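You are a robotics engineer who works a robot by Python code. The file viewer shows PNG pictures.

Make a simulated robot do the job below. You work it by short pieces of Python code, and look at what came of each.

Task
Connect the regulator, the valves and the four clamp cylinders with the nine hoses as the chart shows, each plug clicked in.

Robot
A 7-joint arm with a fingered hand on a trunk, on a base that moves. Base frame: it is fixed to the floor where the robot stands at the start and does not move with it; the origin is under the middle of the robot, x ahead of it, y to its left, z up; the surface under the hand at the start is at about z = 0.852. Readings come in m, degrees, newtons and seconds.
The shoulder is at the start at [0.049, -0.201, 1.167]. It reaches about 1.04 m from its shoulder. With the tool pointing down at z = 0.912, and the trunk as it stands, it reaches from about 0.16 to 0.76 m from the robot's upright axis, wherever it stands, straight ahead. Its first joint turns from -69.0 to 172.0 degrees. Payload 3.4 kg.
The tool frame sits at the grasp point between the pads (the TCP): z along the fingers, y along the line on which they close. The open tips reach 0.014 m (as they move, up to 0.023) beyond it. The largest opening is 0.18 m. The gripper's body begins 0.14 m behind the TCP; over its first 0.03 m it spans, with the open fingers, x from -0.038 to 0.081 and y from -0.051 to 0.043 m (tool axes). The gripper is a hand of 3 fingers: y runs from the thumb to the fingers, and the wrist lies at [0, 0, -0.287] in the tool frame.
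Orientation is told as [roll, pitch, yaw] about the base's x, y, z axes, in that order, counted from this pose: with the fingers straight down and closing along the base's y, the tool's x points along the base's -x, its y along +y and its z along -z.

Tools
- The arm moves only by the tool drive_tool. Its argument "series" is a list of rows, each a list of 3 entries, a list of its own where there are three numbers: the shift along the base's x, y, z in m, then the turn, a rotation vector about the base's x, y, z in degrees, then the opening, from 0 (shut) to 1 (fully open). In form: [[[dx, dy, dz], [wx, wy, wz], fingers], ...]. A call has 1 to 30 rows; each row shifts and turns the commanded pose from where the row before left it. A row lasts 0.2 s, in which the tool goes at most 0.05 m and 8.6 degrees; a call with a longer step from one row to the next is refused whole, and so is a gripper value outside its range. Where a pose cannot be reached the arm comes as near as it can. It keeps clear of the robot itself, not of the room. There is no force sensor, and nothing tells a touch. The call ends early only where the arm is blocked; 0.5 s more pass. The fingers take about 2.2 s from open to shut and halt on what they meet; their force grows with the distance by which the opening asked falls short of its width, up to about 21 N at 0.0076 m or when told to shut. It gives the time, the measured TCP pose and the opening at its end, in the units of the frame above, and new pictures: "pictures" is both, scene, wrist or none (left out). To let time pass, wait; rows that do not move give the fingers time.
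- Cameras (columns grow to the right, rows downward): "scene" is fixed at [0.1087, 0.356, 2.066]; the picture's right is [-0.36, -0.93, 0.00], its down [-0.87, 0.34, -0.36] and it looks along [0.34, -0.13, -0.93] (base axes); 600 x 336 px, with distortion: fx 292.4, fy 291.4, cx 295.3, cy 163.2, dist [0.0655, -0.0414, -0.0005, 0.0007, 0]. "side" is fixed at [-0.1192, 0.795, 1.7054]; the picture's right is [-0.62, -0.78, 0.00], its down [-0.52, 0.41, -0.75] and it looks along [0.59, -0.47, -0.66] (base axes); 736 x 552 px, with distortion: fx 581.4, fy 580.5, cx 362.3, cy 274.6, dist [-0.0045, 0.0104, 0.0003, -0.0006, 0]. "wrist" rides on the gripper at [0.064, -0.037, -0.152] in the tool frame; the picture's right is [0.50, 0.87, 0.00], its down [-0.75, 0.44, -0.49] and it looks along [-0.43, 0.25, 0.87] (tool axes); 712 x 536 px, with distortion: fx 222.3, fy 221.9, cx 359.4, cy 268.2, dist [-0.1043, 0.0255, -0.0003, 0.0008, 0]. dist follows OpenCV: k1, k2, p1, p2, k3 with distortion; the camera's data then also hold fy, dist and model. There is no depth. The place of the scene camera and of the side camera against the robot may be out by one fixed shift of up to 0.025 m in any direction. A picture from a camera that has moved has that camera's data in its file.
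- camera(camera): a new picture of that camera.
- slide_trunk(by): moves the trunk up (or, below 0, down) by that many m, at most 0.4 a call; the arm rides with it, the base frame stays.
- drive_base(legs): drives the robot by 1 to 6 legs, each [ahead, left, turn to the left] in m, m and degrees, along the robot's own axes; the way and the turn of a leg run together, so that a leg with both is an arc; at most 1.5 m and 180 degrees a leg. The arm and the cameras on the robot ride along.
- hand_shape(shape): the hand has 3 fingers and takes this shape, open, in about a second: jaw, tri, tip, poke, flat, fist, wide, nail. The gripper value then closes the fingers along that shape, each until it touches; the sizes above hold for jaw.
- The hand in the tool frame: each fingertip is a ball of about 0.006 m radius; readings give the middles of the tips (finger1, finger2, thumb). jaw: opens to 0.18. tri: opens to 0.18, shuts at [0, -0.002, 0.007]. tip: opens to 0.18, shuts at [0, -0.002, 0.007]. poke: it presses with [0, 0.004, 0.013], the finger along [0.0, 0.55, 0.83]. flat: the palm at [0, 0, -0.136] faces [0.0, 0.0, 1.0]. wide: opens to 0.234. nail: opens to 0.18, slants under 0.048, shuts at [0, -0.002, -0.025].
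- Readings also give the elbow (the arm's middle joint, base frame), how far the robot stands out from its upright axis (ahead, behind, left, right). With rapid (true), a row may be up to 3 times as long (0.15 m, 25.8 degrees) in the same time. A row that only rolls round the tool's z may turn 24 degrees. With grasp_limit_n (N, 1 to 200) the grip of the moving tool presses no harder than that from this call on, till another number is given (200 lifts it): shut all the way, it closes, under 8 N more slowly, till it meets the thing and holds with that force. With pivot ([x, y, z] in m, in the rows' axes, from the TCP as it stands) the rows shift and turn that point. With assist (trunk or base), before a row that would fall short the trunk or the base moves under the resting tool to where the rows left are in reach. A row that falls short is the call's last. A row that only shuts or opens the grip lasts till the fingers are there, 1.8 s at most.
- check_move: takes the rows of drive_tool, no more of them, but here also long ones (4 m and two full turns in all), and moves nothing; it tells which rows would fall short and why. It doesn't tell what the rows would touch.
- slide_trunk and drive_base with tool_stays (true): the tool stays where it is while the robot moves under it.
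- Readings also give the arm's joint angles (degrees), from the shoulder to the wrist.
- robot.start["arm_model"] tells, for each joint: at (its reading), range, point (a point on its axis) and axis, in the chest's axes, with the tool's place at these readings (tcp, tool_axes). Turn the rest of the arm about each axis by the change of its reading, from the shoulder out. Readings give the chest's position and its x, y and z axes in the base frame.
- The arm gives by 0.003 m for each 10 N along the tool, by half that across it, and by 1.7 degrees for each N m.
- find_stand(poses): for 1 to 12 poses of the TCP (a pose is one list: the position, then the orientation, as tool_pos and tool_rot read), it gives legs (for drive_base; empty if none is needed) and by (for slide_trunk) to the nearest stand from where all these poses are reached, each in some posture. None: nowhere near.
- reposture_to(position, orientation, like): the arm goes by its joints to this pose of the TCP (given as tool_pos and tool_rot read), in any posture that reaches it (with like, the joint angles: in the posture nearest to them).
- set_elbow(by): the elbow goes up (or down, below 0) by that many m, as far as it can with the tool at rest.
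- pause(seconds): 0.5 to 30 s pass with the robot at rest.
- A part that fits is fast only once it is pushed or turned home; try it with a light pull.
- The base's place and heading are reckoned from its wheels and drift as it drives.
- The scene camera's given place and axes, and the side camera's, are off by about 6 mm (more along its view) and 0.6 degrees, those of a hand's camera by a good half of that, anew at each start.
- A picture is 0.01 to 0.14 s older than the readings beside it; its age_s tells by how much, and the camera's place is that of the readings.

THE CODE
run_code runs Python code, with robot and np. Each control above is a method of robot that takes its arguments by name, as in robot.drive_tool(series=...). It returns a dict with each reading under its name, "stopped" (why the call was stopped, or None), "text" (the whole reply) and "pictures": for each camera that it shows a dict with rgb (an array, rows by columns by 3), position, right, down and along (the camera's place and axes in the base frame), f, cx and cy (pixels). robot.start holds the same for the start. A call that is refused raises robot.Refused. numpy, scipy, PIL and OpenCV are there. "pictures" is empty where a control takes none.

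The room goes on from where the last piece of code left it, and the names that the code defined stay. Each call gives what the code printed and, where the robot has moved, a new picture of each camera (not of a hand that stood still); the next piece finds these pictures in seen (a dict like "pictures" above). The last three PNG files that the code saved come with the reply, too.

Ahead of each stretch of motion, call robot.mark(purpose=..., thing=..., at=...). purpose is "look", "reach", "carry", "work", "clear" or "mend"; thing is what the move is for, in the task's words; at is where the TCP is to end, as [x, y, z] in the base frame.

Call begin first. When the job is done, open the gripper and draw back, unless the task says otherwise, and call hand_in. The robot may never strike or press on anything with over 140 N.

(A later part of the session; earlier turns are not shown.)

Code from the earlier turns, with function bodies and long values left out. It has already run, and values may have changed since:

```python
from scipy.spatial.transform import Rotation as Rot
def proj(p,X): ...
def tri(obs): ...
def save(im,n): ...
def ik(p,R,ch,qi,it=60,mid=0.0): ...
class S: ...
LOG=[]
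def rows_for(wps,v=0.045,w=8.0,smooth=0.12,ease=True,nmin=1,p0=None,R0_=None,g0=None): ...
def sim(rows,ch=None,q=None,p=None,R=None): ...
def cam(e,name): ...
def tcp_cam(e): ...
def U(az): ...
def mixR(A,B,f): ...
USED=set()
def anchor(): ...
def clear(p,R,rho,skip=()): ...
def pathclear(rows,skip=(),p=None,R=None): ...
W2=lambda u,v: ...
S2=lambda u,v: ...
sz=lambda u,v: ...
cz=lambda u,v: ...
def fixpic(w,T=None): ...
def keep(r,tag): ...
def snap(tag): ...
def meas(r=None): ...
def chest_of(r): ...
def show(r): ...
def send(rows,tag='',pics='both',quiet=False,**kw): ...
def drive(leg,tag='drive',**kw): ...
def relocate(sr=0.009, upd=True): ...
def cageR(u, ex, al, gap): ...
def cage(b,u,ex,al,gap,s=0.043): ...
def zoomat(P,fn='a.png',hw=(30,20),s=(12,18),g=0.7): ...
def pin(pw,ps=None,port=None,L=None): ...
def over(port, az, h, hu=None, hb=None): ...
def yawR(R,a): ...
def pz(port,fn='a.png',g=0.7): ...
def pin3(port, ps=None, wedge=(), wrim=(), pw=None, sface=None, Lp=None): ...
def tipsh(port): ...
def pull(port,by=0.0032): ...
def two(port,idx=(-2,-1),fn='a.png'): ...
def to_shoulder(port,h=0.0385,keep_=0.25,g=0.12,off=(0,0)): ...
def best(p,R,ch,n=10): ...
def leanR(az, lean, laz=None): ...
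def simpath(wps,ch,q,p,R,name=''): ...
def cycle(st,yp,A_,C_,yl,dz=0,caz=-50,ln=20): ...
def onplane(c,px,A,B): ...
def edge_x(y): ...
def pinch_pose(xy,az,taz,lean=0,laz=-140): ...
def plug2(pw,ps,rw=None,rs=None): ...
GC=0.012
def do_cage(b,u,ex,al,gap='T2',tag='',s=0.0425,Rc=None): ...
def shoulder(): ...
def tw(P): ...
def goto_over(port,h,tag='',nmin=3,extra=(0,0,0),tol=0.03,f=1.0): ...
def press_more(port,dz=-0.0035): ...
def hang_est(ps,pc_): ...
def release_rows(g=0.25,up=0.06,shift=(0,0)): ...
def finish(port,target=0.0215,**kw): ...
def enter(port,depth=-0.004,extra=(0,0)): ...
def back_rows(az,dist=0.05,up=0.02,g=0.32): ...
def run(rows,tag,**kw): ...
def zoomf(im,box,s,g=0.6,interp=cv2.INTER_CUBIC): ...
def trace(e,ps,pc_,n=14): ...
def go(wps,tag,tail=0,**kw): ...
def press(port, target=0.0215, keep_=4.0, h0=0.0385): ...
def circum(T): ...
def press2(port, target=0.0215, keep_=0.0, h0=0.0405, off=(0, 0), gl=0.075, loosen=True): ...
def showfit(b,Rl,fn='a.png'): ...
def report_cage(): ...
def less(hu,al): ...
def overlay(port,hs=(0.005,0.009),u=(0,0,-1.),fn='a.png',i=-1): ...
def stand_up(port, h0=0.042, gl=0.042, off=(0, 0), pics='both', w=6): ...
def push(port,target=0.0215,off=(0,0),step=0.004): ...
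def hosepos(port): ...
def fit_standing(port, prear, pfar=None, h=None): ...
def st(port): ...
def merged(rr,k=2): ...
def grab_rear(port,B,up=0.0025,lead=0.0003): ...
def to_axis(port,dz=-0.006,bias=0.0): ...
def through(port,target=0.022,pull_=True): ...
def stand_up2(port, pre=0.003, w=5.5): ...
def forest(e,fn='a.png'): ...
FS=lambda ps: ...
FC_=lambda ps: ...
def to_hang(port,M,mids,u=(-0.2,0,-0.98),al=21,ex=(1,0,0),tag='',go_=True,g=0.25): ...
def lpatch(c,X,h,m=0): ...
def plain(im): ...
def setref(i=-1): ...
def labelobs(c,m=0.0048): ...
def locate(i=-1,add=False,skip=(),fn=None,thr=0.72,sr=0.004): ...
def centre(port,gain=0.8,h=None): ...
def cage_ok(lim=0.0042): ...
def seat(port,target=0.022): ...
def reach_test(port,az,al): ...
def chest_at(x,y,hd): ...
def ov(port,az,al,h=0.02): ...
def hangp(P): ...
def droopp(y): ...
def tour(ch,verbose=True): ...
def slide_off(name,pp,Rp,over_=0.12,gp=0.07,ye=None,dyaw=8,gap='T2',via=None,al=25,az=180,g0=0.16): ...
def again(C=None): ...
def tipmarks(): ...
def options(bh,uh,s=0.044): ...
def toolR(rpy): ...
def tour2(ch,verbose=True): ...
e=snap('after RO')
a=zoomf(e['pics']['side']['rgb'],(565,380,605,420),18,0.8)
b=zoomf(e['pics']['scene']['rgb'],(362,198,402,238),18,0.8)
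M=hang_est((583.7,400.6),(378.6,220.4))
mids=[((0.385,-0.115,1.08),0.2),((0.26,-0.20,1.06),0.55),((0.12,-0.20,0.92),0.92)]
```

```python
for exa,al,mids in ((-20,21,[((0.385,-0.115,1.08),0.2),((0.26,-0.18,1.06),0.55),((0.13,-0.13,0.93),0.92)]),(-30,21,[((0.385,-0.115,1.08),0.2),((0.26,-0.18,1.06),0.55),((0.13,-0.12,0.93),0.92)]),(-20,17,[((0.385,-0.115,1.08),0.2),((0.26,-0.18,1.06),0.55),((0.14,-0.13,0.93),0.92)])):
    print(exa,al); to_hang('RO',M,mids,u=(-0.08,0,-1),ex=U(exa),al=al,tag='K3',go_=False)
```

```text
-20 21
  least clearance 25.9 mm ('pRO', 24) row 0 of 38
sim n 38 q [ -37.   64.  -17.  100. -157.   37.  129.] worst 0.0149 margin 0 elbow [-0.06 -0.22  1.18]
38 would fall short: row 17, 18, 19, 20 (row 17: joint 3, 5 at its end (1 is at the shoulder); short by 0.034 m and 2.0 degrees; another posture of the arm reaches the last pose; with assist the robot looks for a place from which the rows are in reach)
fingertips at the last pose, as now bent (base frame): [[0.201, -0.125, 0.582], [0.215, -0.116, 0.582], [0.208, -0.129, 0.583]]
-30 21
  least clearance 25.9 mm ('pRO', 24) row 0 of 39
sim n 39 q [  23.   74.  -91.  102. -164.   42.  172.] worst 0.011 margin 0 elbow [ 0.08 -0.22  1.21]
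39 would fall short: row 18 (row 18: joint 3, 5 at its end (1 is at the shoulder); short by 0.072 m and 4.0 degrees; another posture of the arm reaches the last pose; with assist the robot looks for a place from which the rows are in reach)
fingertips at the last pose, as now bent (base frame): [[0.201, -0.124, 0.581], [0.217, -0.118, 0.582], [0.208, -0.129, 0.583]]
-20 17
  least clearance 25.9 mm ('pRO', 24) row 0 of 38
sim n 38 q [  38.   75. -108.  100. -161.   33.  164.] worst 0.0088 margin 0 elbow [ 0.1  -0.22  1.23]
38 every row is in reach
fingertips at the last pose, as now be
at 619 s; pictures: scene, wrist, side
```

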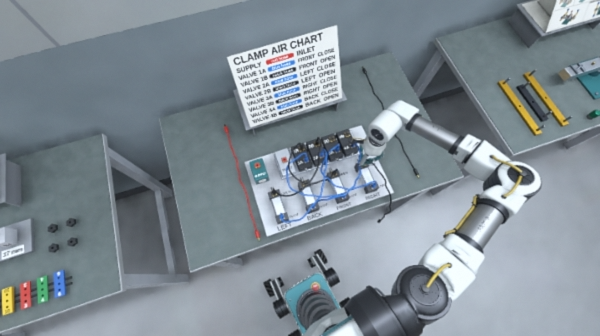

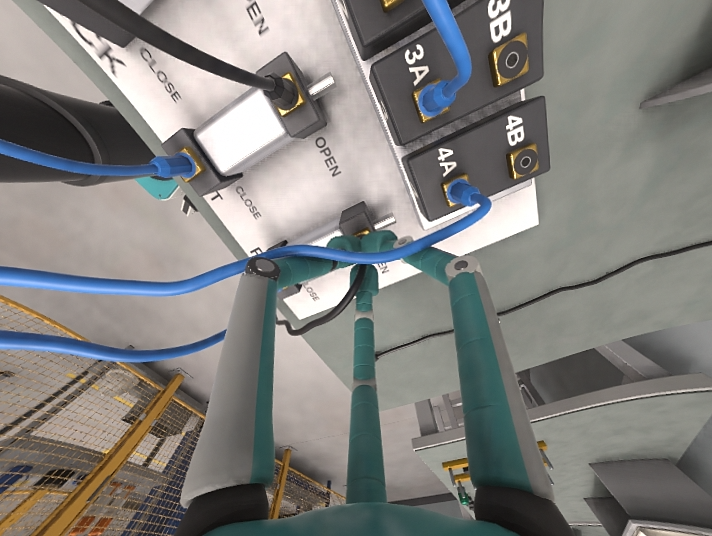

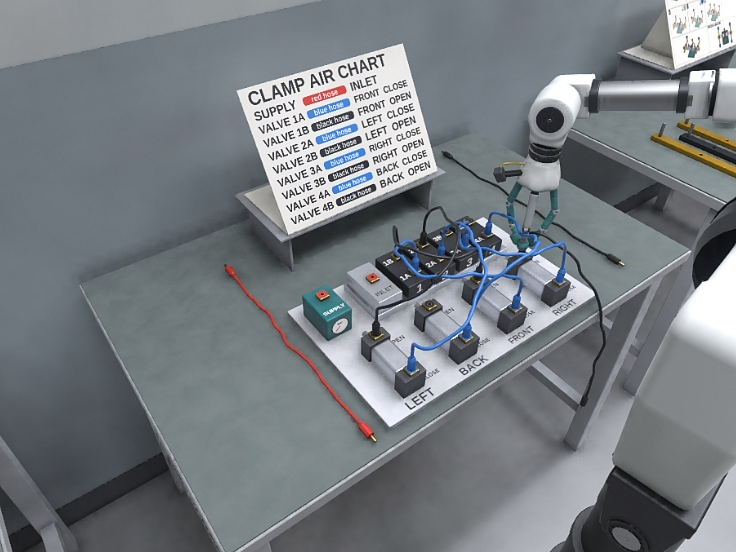

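```python
def hang_rows(M,mids,u,al,ex,g=0.25):
    u=np.array(u,float); u/=np.linalg.norm(u); pc,Rc=cage(M+0.024*u,u,ex,al,'T2'); exu=np.array(ex,float)/np.linalg.norm(ex); pre=pc-0.024*exu+[0,0,0.03]
    rows,p1=release_rows(g=g); Ra=S.R.copy()
    a0=np.degrees(np.arctan2(-Ra[1,1],-Ra[0,1])); a1=np.degrees(np.arctan2(-Rc[1,1],-Rc[0,1])); da=(a1-a0+270)%360-270
    wps=[(p1+[0,0,0.04],Ra,g,0.025)]+[(P,mixR(yawR(Ra,da*f),yawR(Rc,da*(f-1)),f**2),g-0.05*f) for P,f in mids]+[(pre-0.045*exu+[0,0,0.05],Rc,0.2),(pre,Rc,0.2,0.025),(pc,Rc,0.2,0.025)]
    return rows+rows_for(wps,p0=p1,g0=g,smooth=0.1),pc,Rc
def simq(rows):
    ch=chest_of(S.r); q=np.array(S.r['joint angles']); p=S.p.copy(); R=S.R.copy(); Q=[];E=[]
    for d,wv,g in rows:
        p=p+d; R=Rot.from_rotvec(np.radians(wv)).as_matrix()@R; q,e=ik(p,R,ch,q,it=8,mid=0.05); Q.append(q); E.append(e)
    return np.array(Q),np.array(E)
for exa in (-15,0,15,30,45):
    for al in (14,18,22):
        mids=[((0.385,-0.115,1.08),0.2),((0.26,-0.2,1.06),0.55),((0.14,-0.2,0.93),0.92)]
        rr,pc,Rc=hang_rows(M,mids,(-0.08,0,-1),al,U(exa)); Q,E=simq(rr); o=robot.check_move(series=merged(rr))
        print(exa,al,'err %.4f'%E.max(),'q5min',Q[:,4].min().round(),'q6min',Q[:,5].min().round(),'q3min',Q[:,2].min().round(),Q[-1].round(),'clr %.0f'%(clear(pc,Rc,0.02)[0]*1e3),o['text'][:40].split('\n')[0])
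```

```text
-15 14 err 0.0002 q5min -159.0 q6min 24.0 q3min -142.0 [  39.   70. -109.   88. -146.   24.  146.] clr 20 every row is in reach
-15 18 err 0.0036 q5min -164.0 q6min 28.0 q3min -144.0 [   1.   71.  -63.   90. -151.   28.  136.] clr 37 every row is in reach
-15 22 err 0.0187 q5min -164.0 q6min 32.0 q3min -147.0 [ -32.   60.  -19.   91. -152.   32.  115.] clr 54 would fall short: row 17, 18, 19, 20 (ro
0 14 err 0.0002 q5min -158.0 q6min 17.0 q3min -144.0 [  43.   71. -115.   86. -144.   17.  131.] clr 22 every row is in reach
0 18 err 0.0052 q5min -164.0 q6min 19.0 q3min -146.0 [   6.   73.  -71.   87. -146.   19.  119.] clr 39 every row is in reach
0 22 err 0.0230 q5min -164.0 q6min 20.0 q3min -147.0 [ -26.   66.  -31.   87. -144.   20.  102.] clr 57 every row is in reach
15 14 err 0.0002 q5min -145.0 q6min 8.0 q3min -141.0 [  48.   70. -124.   82. -133.    8.  107.] clr 19 every row is in reach
15 18 err 0.0002 q5min -164.0 q6min 9.0 q3min -144.0 [  32.   73. -104.   84. -145.    9.  113.] clr 36 would fall short: row 16, 17, 18 (row 16
15 22 err 0.0125 q5min -164.0 q6min 3.0 q3min -147.0 [  -1.   73.  -66.   81. -131.    6.   88.] clr 52 would fall short: row 16, 17, 18 (row 16
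30 14 err 0.0050 q5min -95.0 q6min -1.0 q3min -144.0 [  22.   74. -101.   78.  -57.    3.    9.] clr 12 would fall short: row 15, 16 (row 15: jo
30 18 err 0.0219 q5min -136.0 q6min -3.0 q3min -147.0 [  52.   69. -132.   78. -132.   -3.   94.] clr 27 would fall short: row 15, 16, 17 (row 15
30 22 err 0.0901 q5min -112.0 q6min 29.0 q3min -147.0 [ 150.  147. -147.   69. -112.   68.  -15.] clr 42 would fall short: row 15, 16, 17 (row 15
45 14 err 0.0013 q5min -95.0 q6min -3.0 q3min -144.0 [  25.   74. -107.   87.    9.   -3.  -71.] clr 2 every row is in reach
45 18 err 0.0087 q5min -95.0 q6min -9.0 q3min -147.0 [  -5.   74.  -69.   91.   45.   -9. -115.] clr 14 would fall short: row 14, 15, 16 (row 14
45 22 err 0.0034 q5min -95.0 q6min 1.0 q3min -147.0 [  54.   69. -140.   92.  115.   11. -166.] clr 26 every row is in reach
at 619 s; pictures: scene, wrist, side
```

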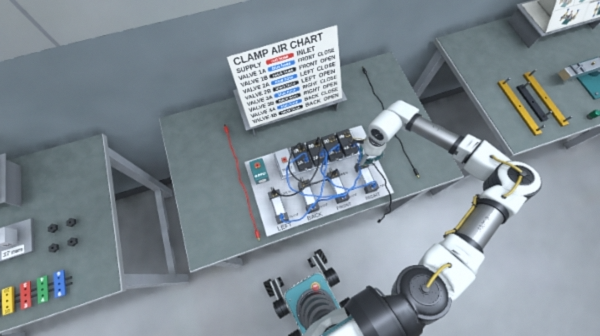

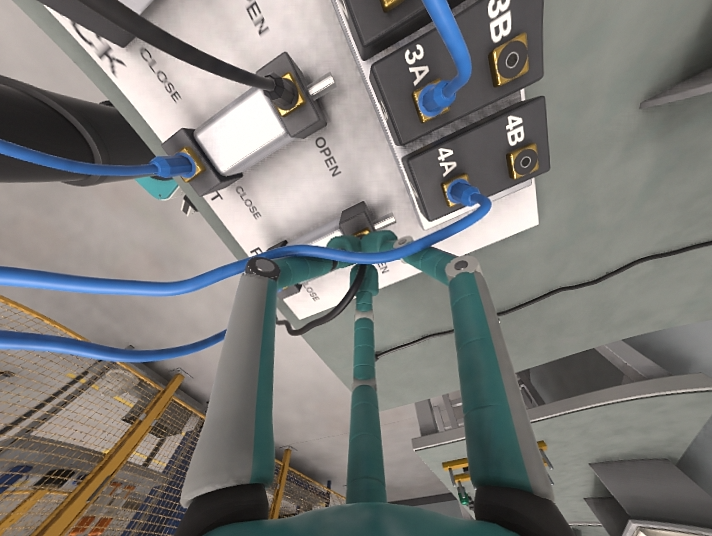

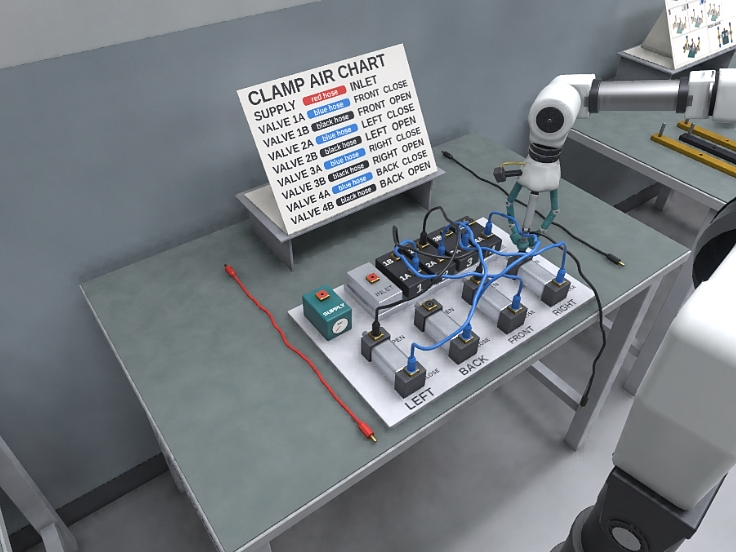

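```python
def hang_rows2(M,mids,u,al,exa,g=0.25,late=0.5):
    ex=U(exa); u=np.array(u,float); u/=np.linalg.norm(u); pc,Rc=cage(M+0.024*u,u,ex,al,'T2'); pre=pc-0.022*ex+[0,0,0.03]
    rows,p1=release_rows(g=g); Ra=S.R.copy()
    a0=np.degrees(np.arctan2(-Ra[1,1],-Ra[0,1])); a1=np.degrees(np.arctan2(-Rc[1,1],-Rc[0,1])); da=(a1-a0+270)%360-270; Rup=yawR(Ra,da)
    wps=[(p1+[0,0,0.04],Ra,g,0.025)]+[(P,yawR(Ra,da*f),g-0.05*f) for P,f in mids]+[(pre-0.028*ex+[0,0,0.07],mixR(Rup,Rc,late),0.2),(pre,Rc,0.2,0.025)]
    return rows+rows_for(wps,p0=p1,g0=g,smooth=0.1),pre,pc,Rc
for exa,al in ((-10,16),(-15,17),(-5,16)):
    mids=[((0.385,-0.115,1.08),0.2),((0.26,-0.2,1.06),0.55),((0.14,-0.18,0.93),0.92)]
    rr,pre,pc,Rc=hang_rows2(M,mids,(-0.08,0,-1),al,exa); r2=rr+[[((pc-pre)/2).tolist(),[0,0,0],0.2]]*2; Q,E=simq(r2); o=robot.check_move(series=merged(r2)); pathclear(r2[8:],p=S.p+np.sum([x[0] for x in r2[:8]],0),R=sim(r2[:8])[2])
    print(exa,al,'err %.4f'%E.max(),'q5min',Q[:,4].min().round(),'q6min',Q[:,5].min().round(),'q3min',Q[:,2].min().round(),Q[-1].round(),'clr %.0f'%(clear(pc,Rc,0.02)[0]*1e3),o['text'][:40].split('\n')[0])
```

```text
sim n 8 q [ 81.  87. -82. 100. -91.  90. -78.] worst 0.0002 margin 25 elbow [ 0.08 -0.25  1.34]
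  least clearance 30.0 mm ('table', 75) row 30 of 31
-10 16 err 0.0002 q5min -158.0 q6min 23.0 q3min -132.0 [  34.   72. -103.   89. -152.   23.  145.] clr 30 every row is in reach
sim n 8 q [ 81.  87. -82. 100. -91.  90. -78.] worst 0.0002 margin 25 elbow [ 0.08 -0.25  1.34]
  least clearance 33.2 mm ('table', 75) row 30 of 31
-15 17 err 0.0002 q5min -161.0 q6min 26.0 q3min -133.0 [  31.   71.  -99.   90. -156.   26.  152.] clr 33 every row is in reach
sim n 8 q [ 81.  87. -81. 100. -91.  90. -78.] worst 0.0002 margin 25 elbow [ 0.08 -0.25  1.34]
  least clearance 30.6 mm ('table', 75) row 29 of 30
-5 16 err 0.0002 q5min -158.0 q6min 21.0 q3min -133.0 [  34.   72. -104.   88. -152.   21.  139.] clr 31 every row is in reach
at 619 s; pictures: scene, wrist, side
```

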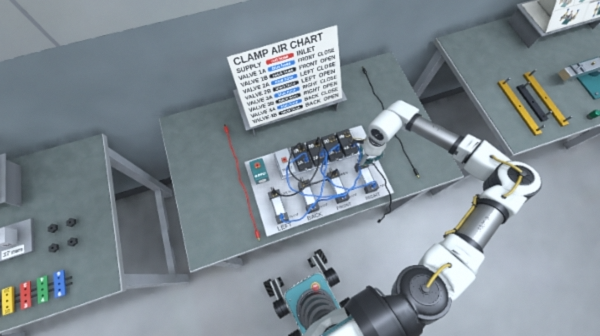

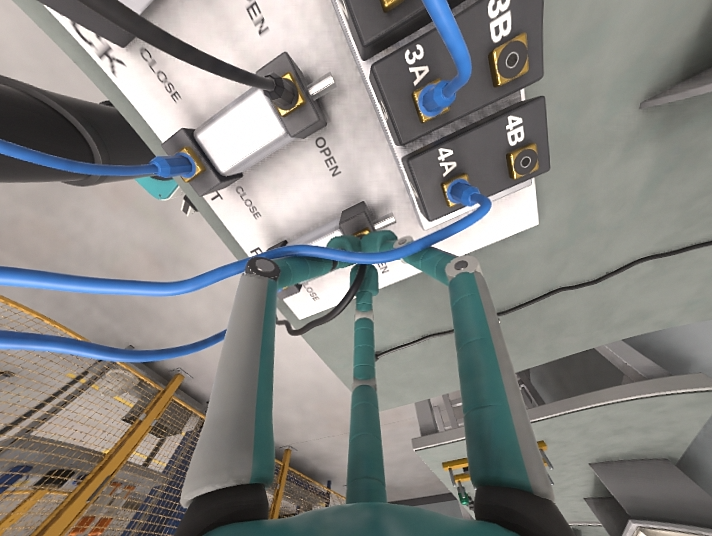

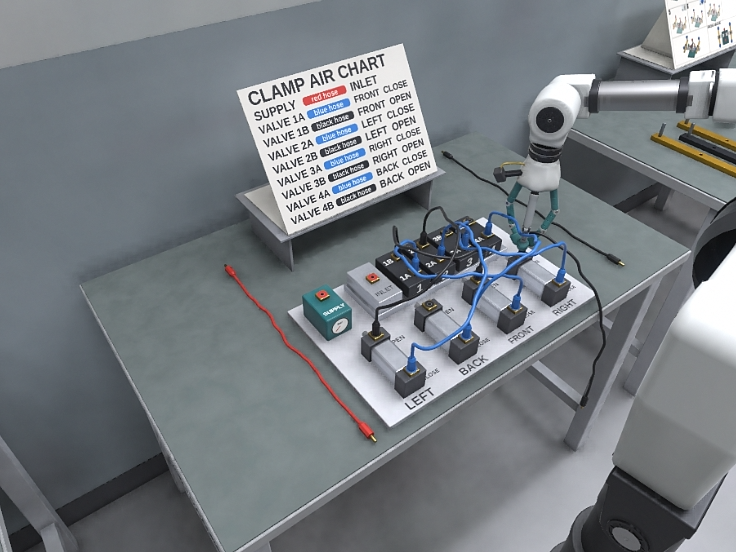

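```python
def do_hang(port,rr,pre,M,first,tag):
    k=max(6,len(rr)+1-30)
    robot.mark(purpose='clear',thing='plug in '+port,at=[float(v) for v in first]); r=send(rr[:k],'',pics=None,quiet=True)
    if r['stopped']: return
    robot.mark(purpose='reach',thing='hanging plug of the hose from '+port,at=pre.tolist()); send(rr[k:]+[[[0,0,0],[0,0,0],0.2]],'pre hang '+tag)
    e=LOG[-1]; e['cam']=cam(e,'wrist'); e['tcp']=tcp_cam(e); S.C0=M; zoomat(M,hw=(45,30),s=(8,12)); tipmarks()
rr,pre,pc,Rc=hang_rows2(M,mids,(-0.08,0,-1),16,-8); do_hang('RO',rr,pre,M,mids[0][0],'K3')
```

```text
t 627.3 stop None pos [ 0.1834 -0.1195  0.6201] err [0.  1.3 2.6] rot [0.1 0.1 0.3] w 0.0370 q [42, 76, -113, 98, -160, 26, 151] tips [[20.9, 11.3, 7.3], [-21.8, 13.1, 5.8], [0.3, -24.1, 6.6]]
  tips in side zoom [[1325.0, 388.0], [1110.0, 281.0], [1271.0, 192.0]] r 32
at 627 s; pictures: scene, wrist, side, a.png
```

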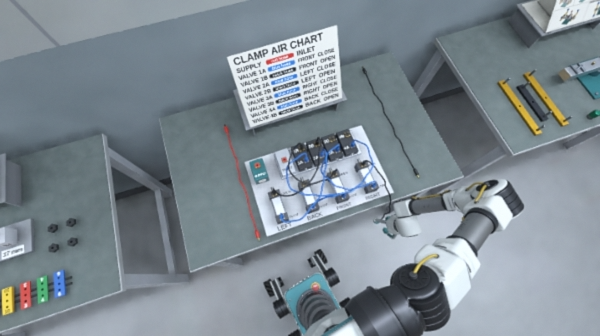

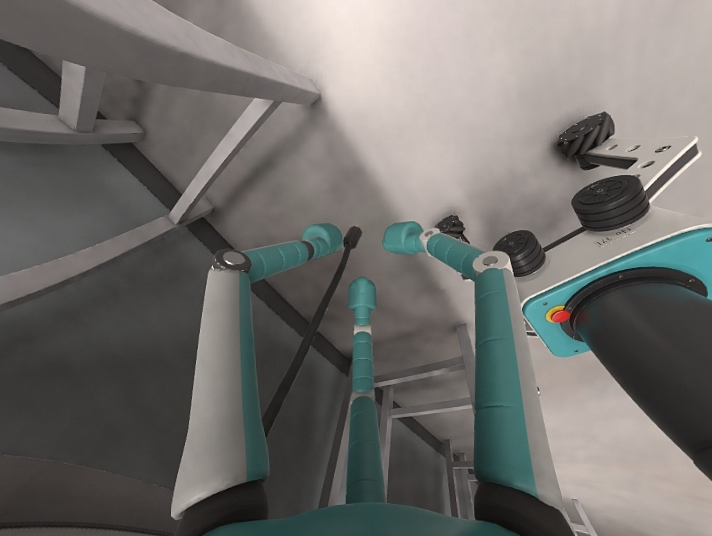

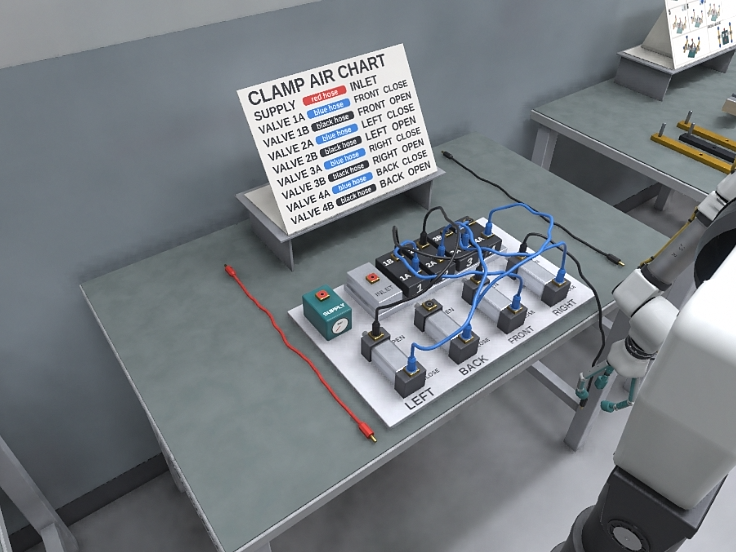

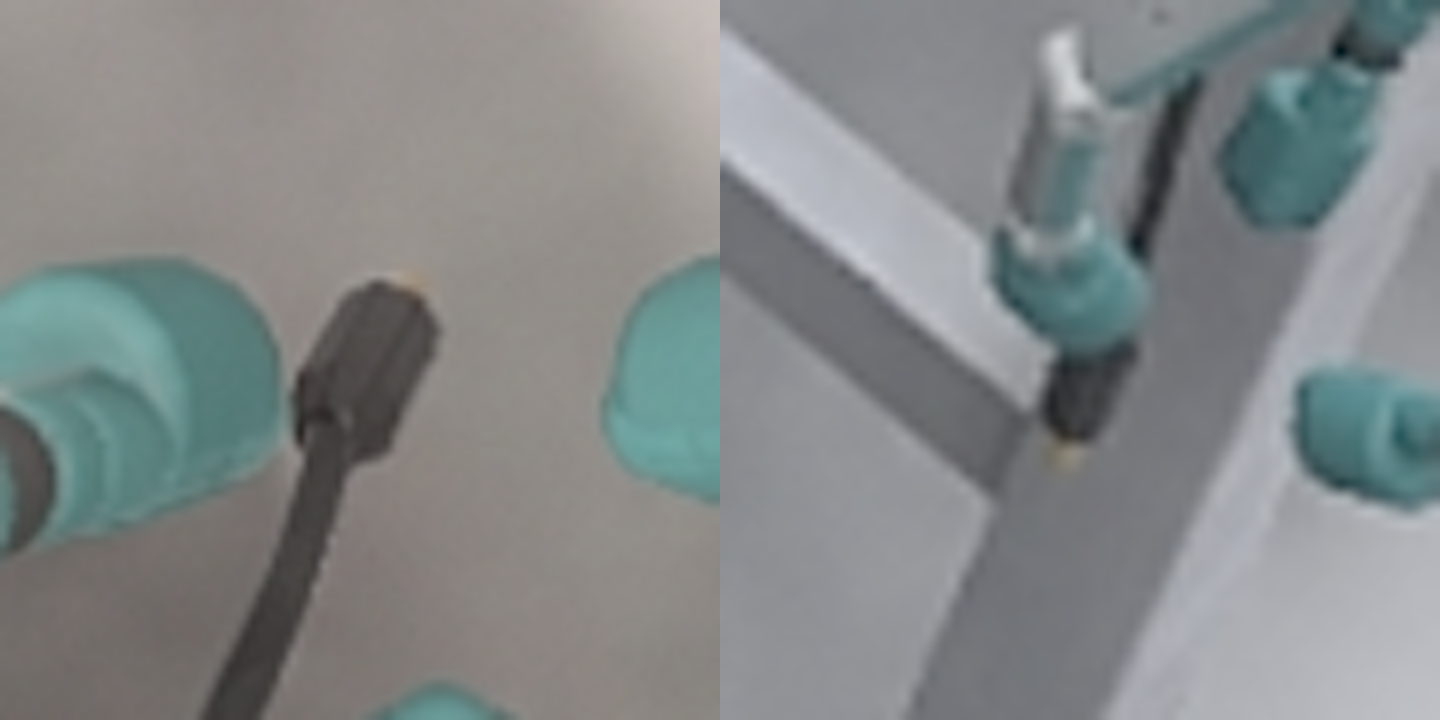

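```python
S.az0,S.pit0=170,82
bh,uh=plug2((410,290),(1059,451),rw=(328,428)); options(bh,uh)
pc=bh-0.0435*uh-S.R@[0,0,0.007]; print(pc,clear(pc,S.R,0.02)); a_=LOG[-1]['pics']['wrist']['rgb']; b_=robot.camera(camera='wrist')['pictures']['wrist']['rgb']; print(np.abs(a_[220:260,335:370].astype(int)-b_[220:260,335:370]).max())
```

```text
ball [ 0.2045 -0.1233  0.5366] az 134 pitch 87 res [0.0, -0.1, -0.0, 0.0, -0.0, 0.2, -0.6, 0.2]
[-0.0034 -0.0021  0.0859] [0.1868 0.1523 0.9705] 13.944190999011932
20 [(10, 56, 19), (0, 58, 11), (-10, 57, 7), (-20, 54, 13)]
24 [(10, 69, 21), (0, 70, 13), (-10, 69, 10), (-20, 67, 16)]
28 [(10, 81, 23), (0, 82, 17), (-10, 81, 14), (-20, 78, 18)]
[ 0.2048 -0.1247  0.5869] (np.float64(0.030631362397368356), 'table', 75)
13
at 627 s; pictures: none, as the robot has not moved
```

```python
do_cage(bh,uh,[1,0,0],20,Rc=S.R.copy(),s=0.0438,tag='K3b'); report_cage(); pz(None)
```

```text
least clearance 30.6 mm ('table', 75) row 4 of 7
t 630.3 stop None pos [ 0.2035 -0.1241  0.5846] err [-1.3  0.7 -2.6] rot [0.1 0.1 0.4] w 0.0001 q [33, 72, -103, 89, -153, 22, 143] tips [[3.3, 2.6, 7.3], [-4.0, 3.0, 6.7], [-0.5, -3.0, 6.2]]
  rho [4.1 4.2 3.9]
  tips [[3.3, 2.6, 7.3], [-4.0, 3.0, 6.7], [-0.5, -3.0, 6.2]] circ [-0.4  1.1] 4.1
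  predicted ball px [403 296]  predicted ball px [1076  446]
at 631 s; pictures: scene, wrist, side, a.png
```

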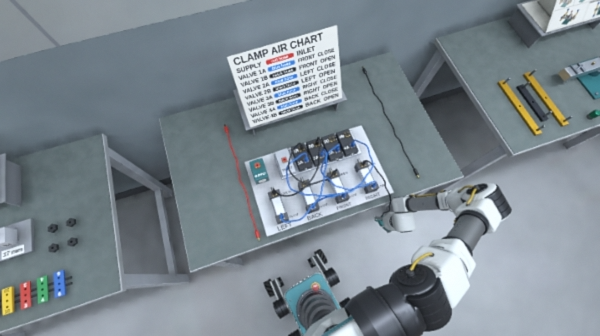

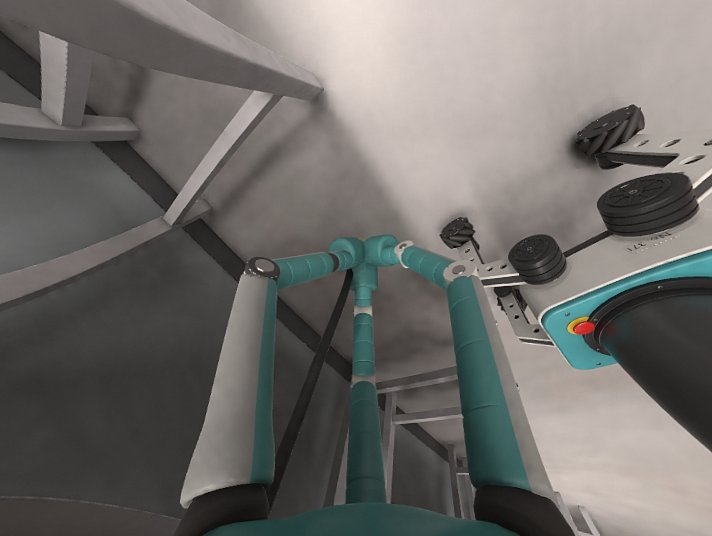

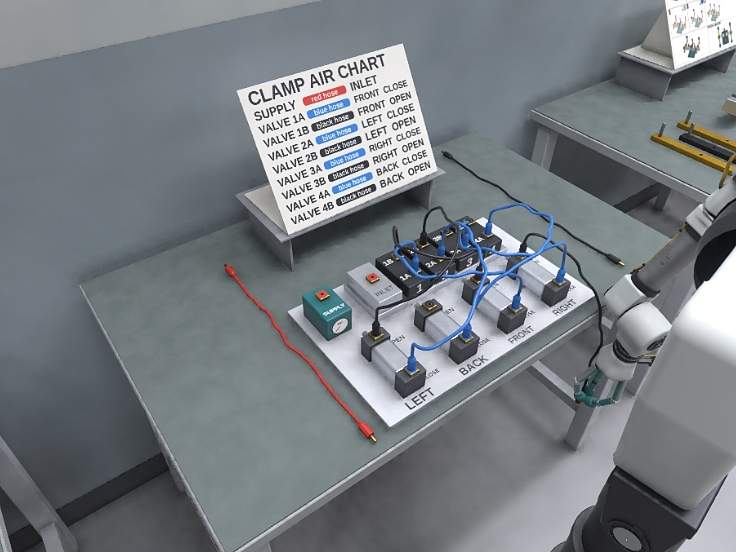

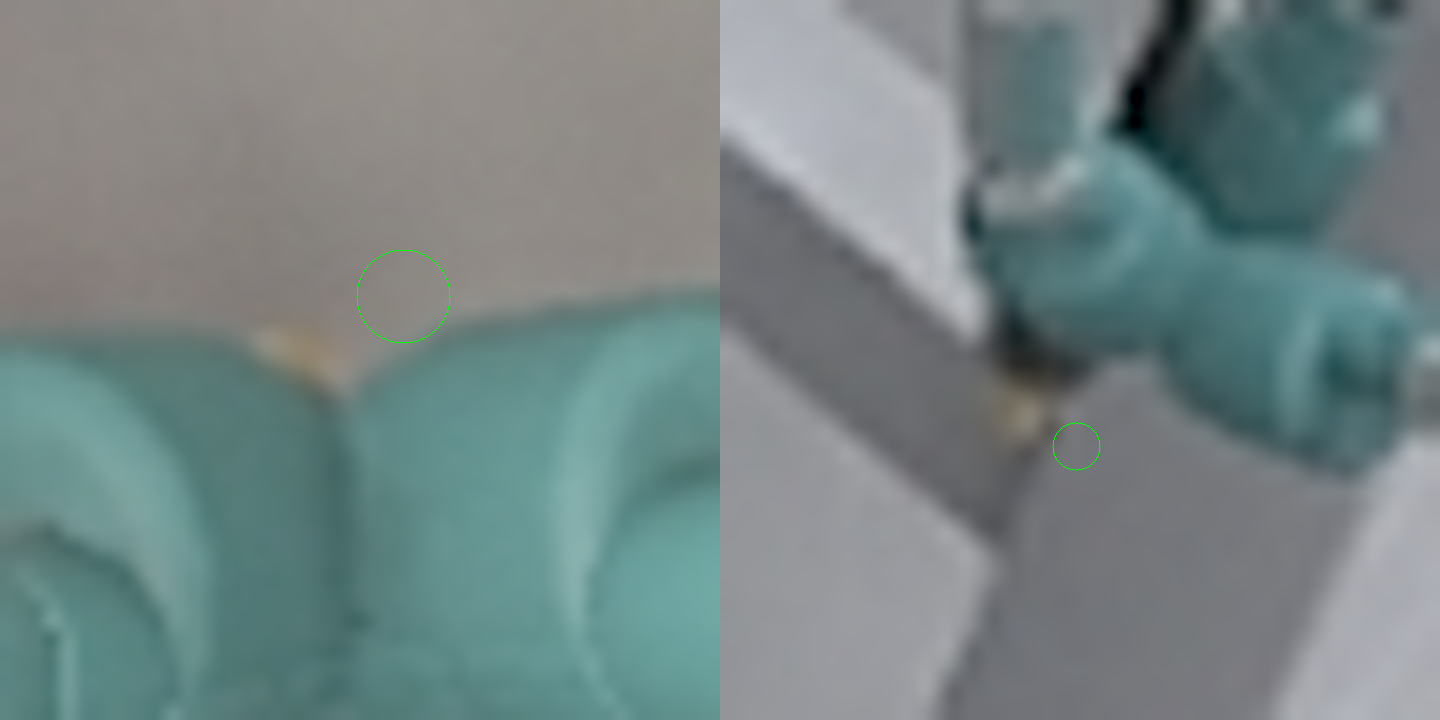

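```python
e=LOG[-1]; A,ra=tri([(e['cam'],W2(292,362)),(cam(e,'side'),S2(1012,404))]); p,R=e['tcp']; print(A,np.round(ra,1),(A-bh)*1e3,R.T@(A-p)*1e3)
a=zoomf(e['pics']['side']['rgb'],(560,290,680,410),6,0.8); b=zoomf(e['pics']['scene']['rgb'],(360,180,432,252),10,0.8); save(np.hstack([a,b]),'b.png')
e=LOG[-2]; a=zoomf(e['pics']['side']['rgb'],(560,290,680,410),6,0.8); b=zoomf(e['pics']['scene']['rgb'],(360,180,432,252),10,0.8); save(np.hstack([a,b]),'c.png')
```

```text
[ 0.2187 -0.1254  0.5333] [[ 0.2 -0.1]
 [-0.1 -0.1]] [14.2013 -2.1807 -3.2911] [-3.4235  0.9237 54.4899]
at 631 s; pictures: b.png, c.png
```

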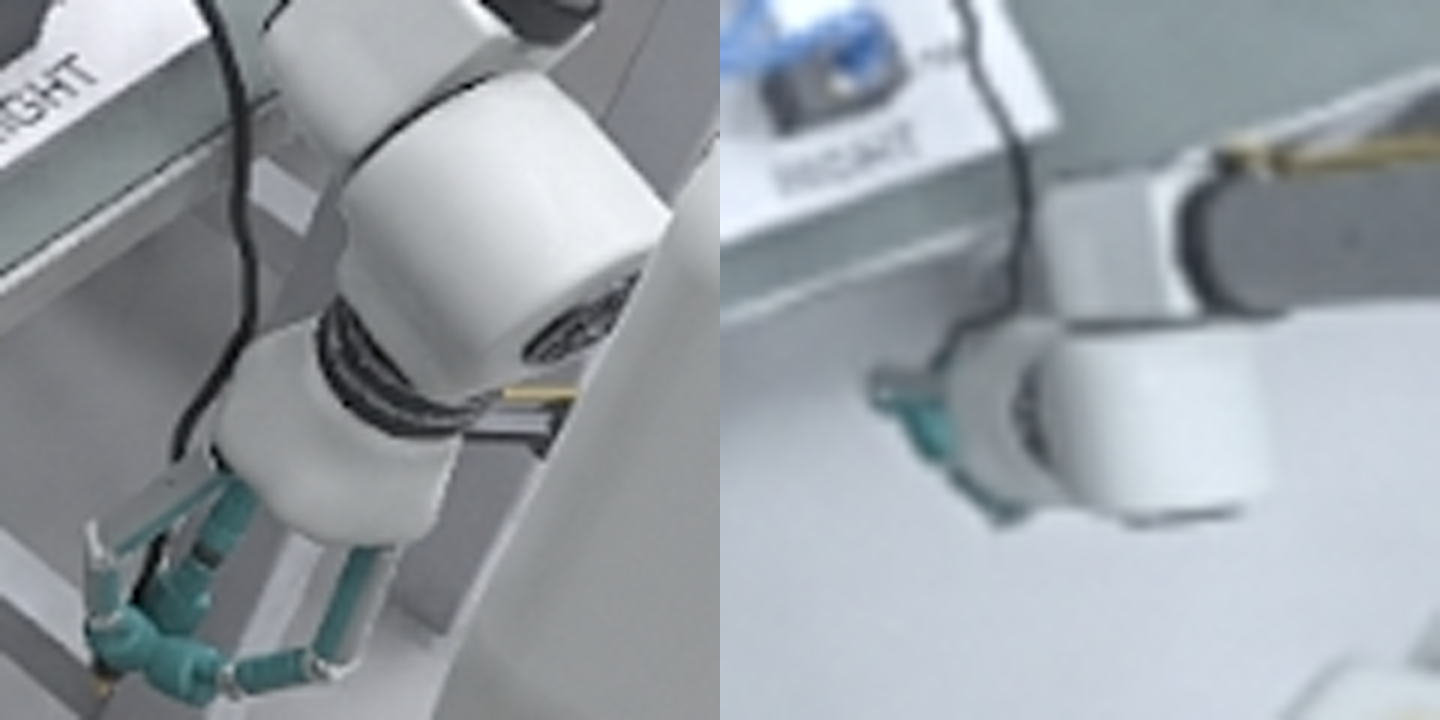

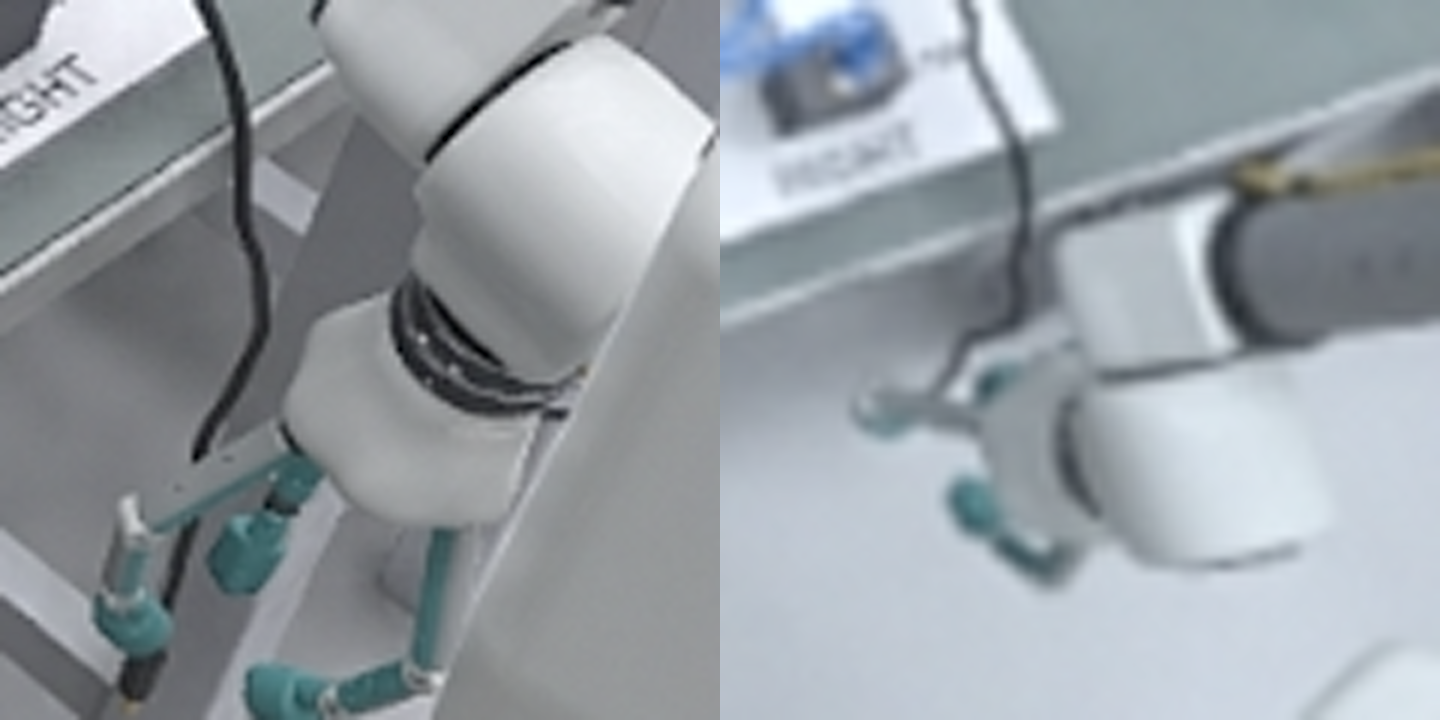

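```python
anchor()
for extra in (6,8):
    Rn=Rot.from_rotvec(np.radians(extra)*np.cross([0,0,1.],U(172))).as_matrix()@S.R; pn=bh-0.0438*uh-Rn@[0,0,0.007]
    rr=rows_for([(pn,Rn,0.17)],w=3,nmin=3,g0=0.17); Q,E=simq(rr); o=robot.check_move(series=merged(rr,1)); print(extra,Rn[:,2].round(3),pn,Q[-1].round(),E.max().round(4),o['text'][:200].split('\n')[0],clear(pn,Rn,0.02))
```

```text
6 [ 0.296 -0.053 -0.954] [ 0.2041 -0.1246  0.587 ] [  -2.   72.  -62.   91. -163.   25.  140.] 0.0001 every row is in reach (np.float64(0.0565375164035819), 'table', 75)
8 [ 0.329 -0.057 -0.943] [ 0.2039 -0.1246  0.587 ] [ -19.   68.  -41.   91. -163.   25.  132.] 0.0001 every row is in reach (np.float64(0.06291058946894446), 'table', 72)
at 631 s; pictures: scene, wrist, side
```

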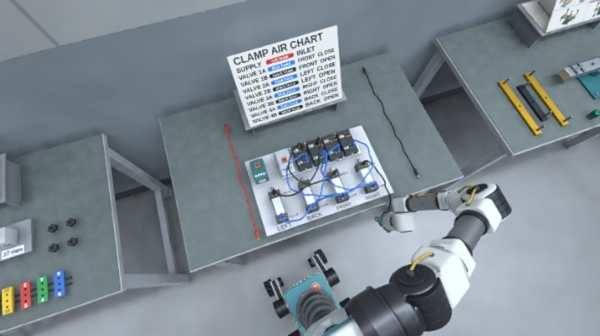

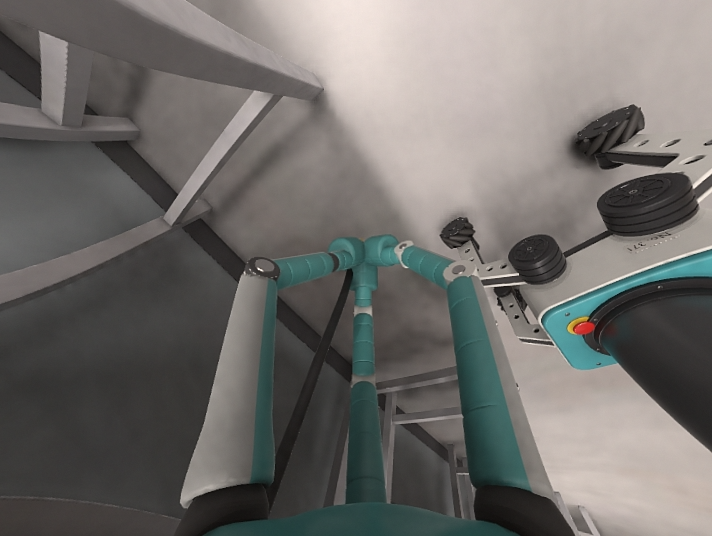

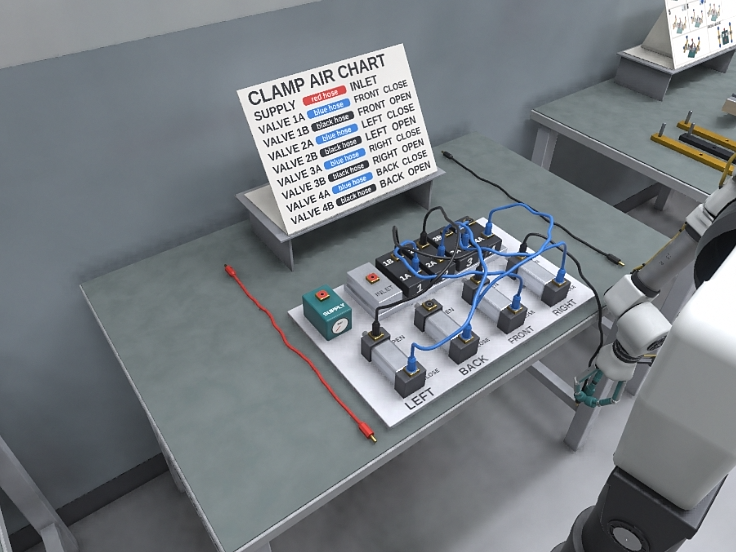

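```python
Rn=Rot.from_rotvec(np.radians(6)*np.cross([0,0,1.],U(182))).as_matrix()@S.R; pn=bh-0.0438*uh-Rn@[0,0,0.007]
robot.mark(purpose='mend',thing='regrip the hanging black plug',at=pn.tolist())
rr=rows_for([(pn,Rn,0.17)],w=2,nmin=4,g0=0.17); r=run(rr+[[[0,0,0],[0,0,0],0.17]]*2,'K3b lean')
e=LOG[-1]; e['cam']=cam(e,'wrist'); e['tcp']=tcp_cam(e); zoomat(M,hw=(45,30),s=(8,12)); tipmarks()
```

```text
least clearance 34.6 mm ('table', 75) row 0 of 6
t 632.0 stop None pos [ 0.2022 -0.1252  0.5859] err [-1.9 -0.4 -1.1] rot [-0.1  0.1  0.4] w 0.0307 q [-1, 72, -64, 91, -164, 24, 142] tips [[19.1, 11.2, 6.9], [-19.6, 10.7, 7.1], [-0.3, -22.2, 6.3]]
  tips in side zoom [[1191.0, 404.0], [1011.0, 296.0], [1152.0, 216.0]] r 31
at 632 s; pictures: scene, wrist, side, a.png
```

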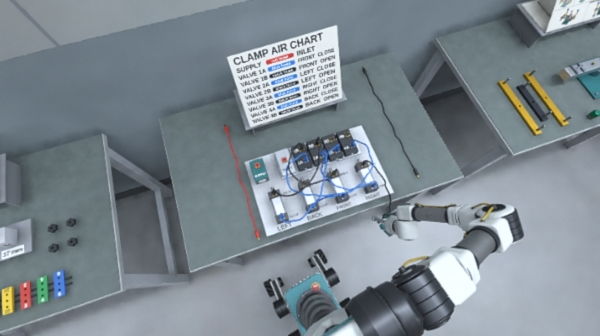

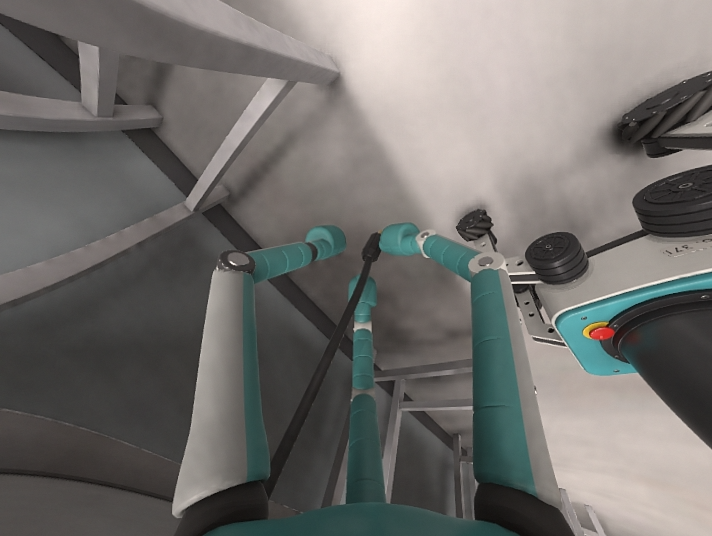

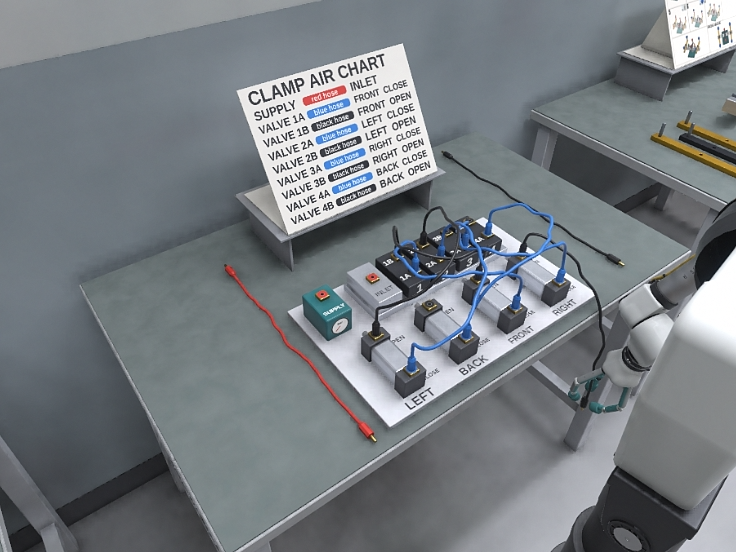

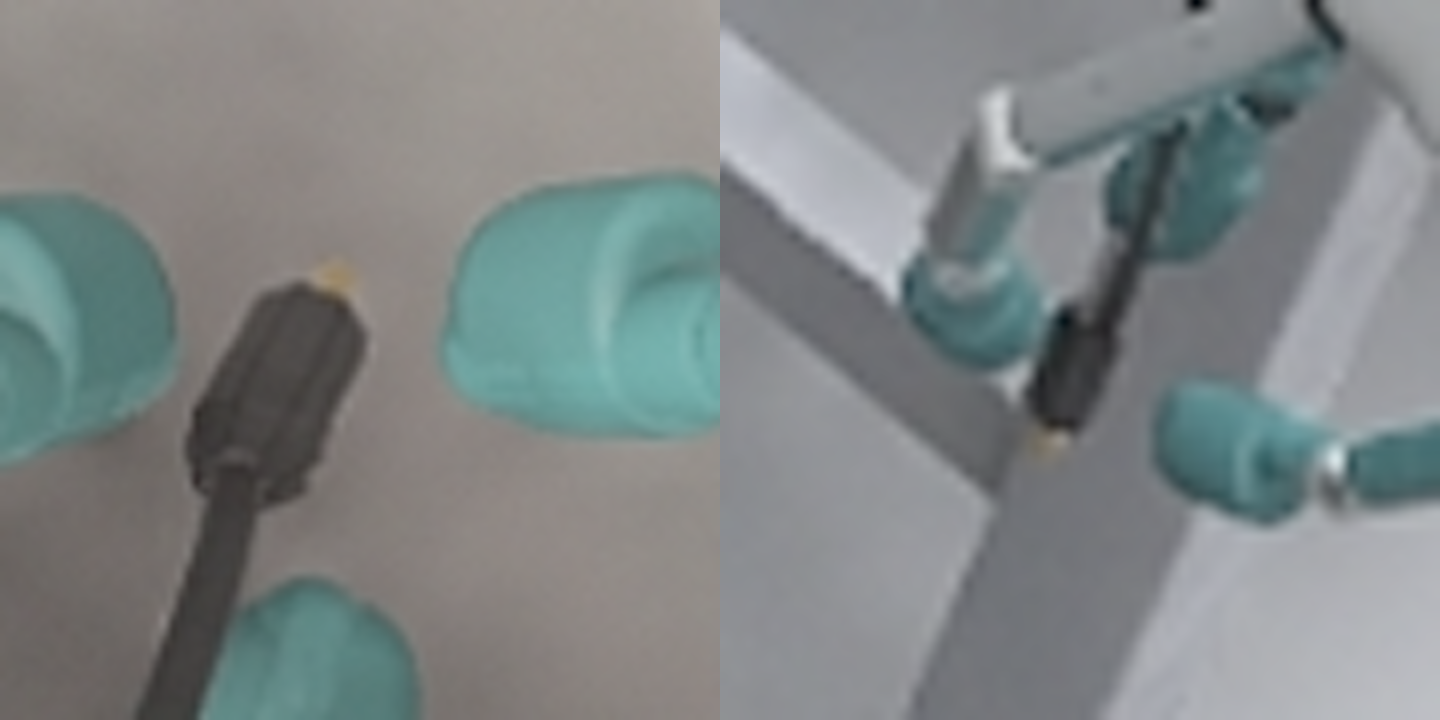

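```python
again(M); e=LOG[-1]; p,R=e['tcp']; c=e['cam']
print('centre px',((proj(c,p+R@[0,0,0.007])[0]+.5-S.bx[0][:2])*8).round())
b_=robot.camera(camera='wrist')['pictures']['wrist']['rgb']; print(np.abs(e['pics']['wrist']['rgb'][220:270,345:385].astype(int)-b_[220:270,345:385]).max())
```

```text
centre px [305. 458.]
10
at 633 s; pictures: a.png
```

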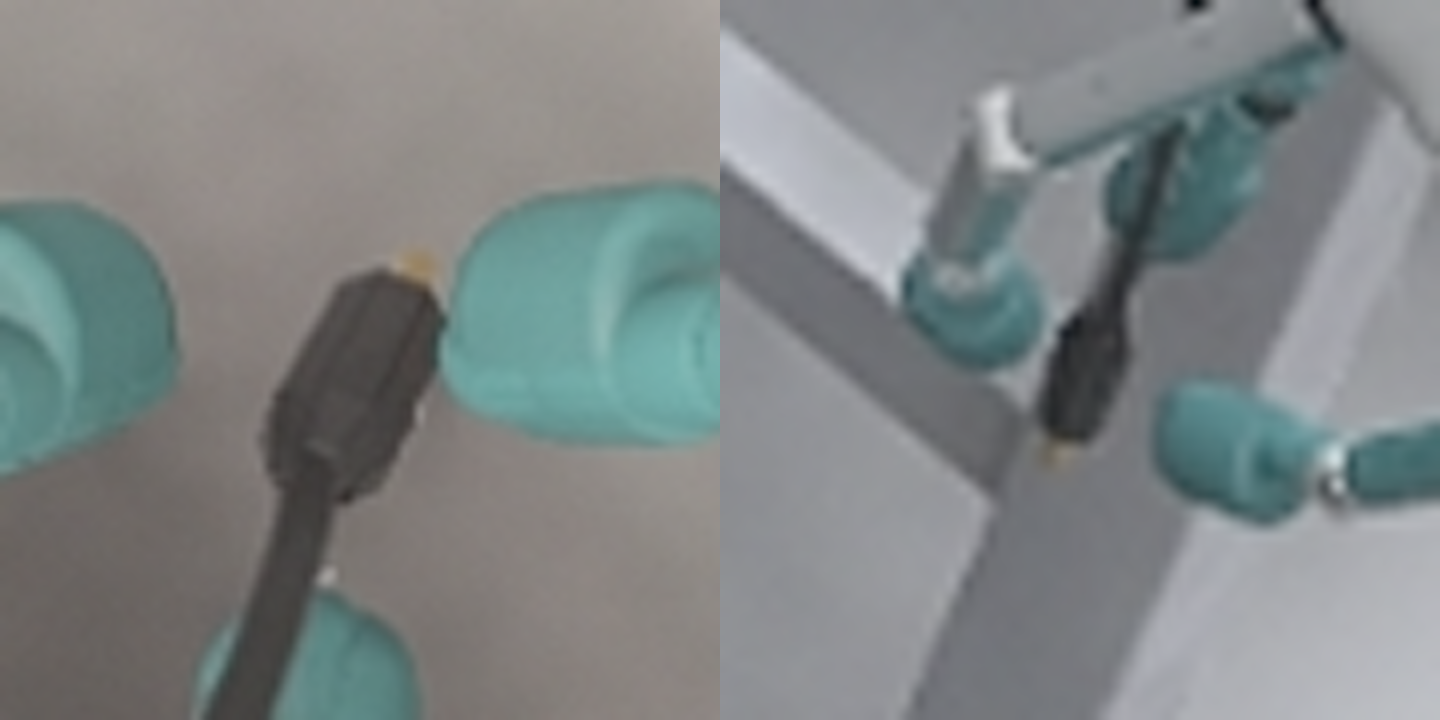

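```python
bh,uh=plug2((416,270),(1053,450),rw=(312,455)); p,R=LOG[-1]['tcp']; d=bh-0.0438*uh-(p+R@[0,0,0.007]); print((d*1e3).round(1),(R.T@d*1e3).round(1))
if np.linalg.norm(d)<0.004:
    anchor(); rows=[[(d if np.linalg.norm(d)>0.002 else 0*d).tolist(),[0,0,0],0.12],[[0,0,0],[0,0,0],GC]]
    send(rows,'cage K3b2'); report_cage(); S.hu=S.R.T@uh*[0.55,0.55,1]; S.hu/=np.linalg.norm(S.hu); S.L=0.0452; S.hb=np.array([0,0,0.007])+S.L*S.hu; pz(None)
```

```text
ball [ 0.2059 -0.123   0.5362] az 111 pitch 87 res [0.2, -0.2, -0.2, -0.3, -0.1, 0.2, -1.0, 0.2]
[ 0.5  0.9 -0. ] [-0.8  0.6  0.2]
t 635.0 stop None pos [ 0.2023 -0.1252  0.586 ] err [-2.   1.  -0.7] rot [-0.1 -0.   0.4] w 0.0023 q [-1, 72, -64, 92, -164, 24, 142] tips [[6.7, 3.3, 7.2], [-6.3, 5.0, 8.0], [0.1, -8.2, 7.9]]
  tips [[6.7, 3.3, 7.2], [-6.3, 5.0, 8.0], [0.1, -8.2, 7.9]] circ [-0.4 -0.3] 7.9
  predicted ball px [420 281]  predicted ball px [1064  451]
at 635 s; pictures: scene, wrist, side, a.png
```

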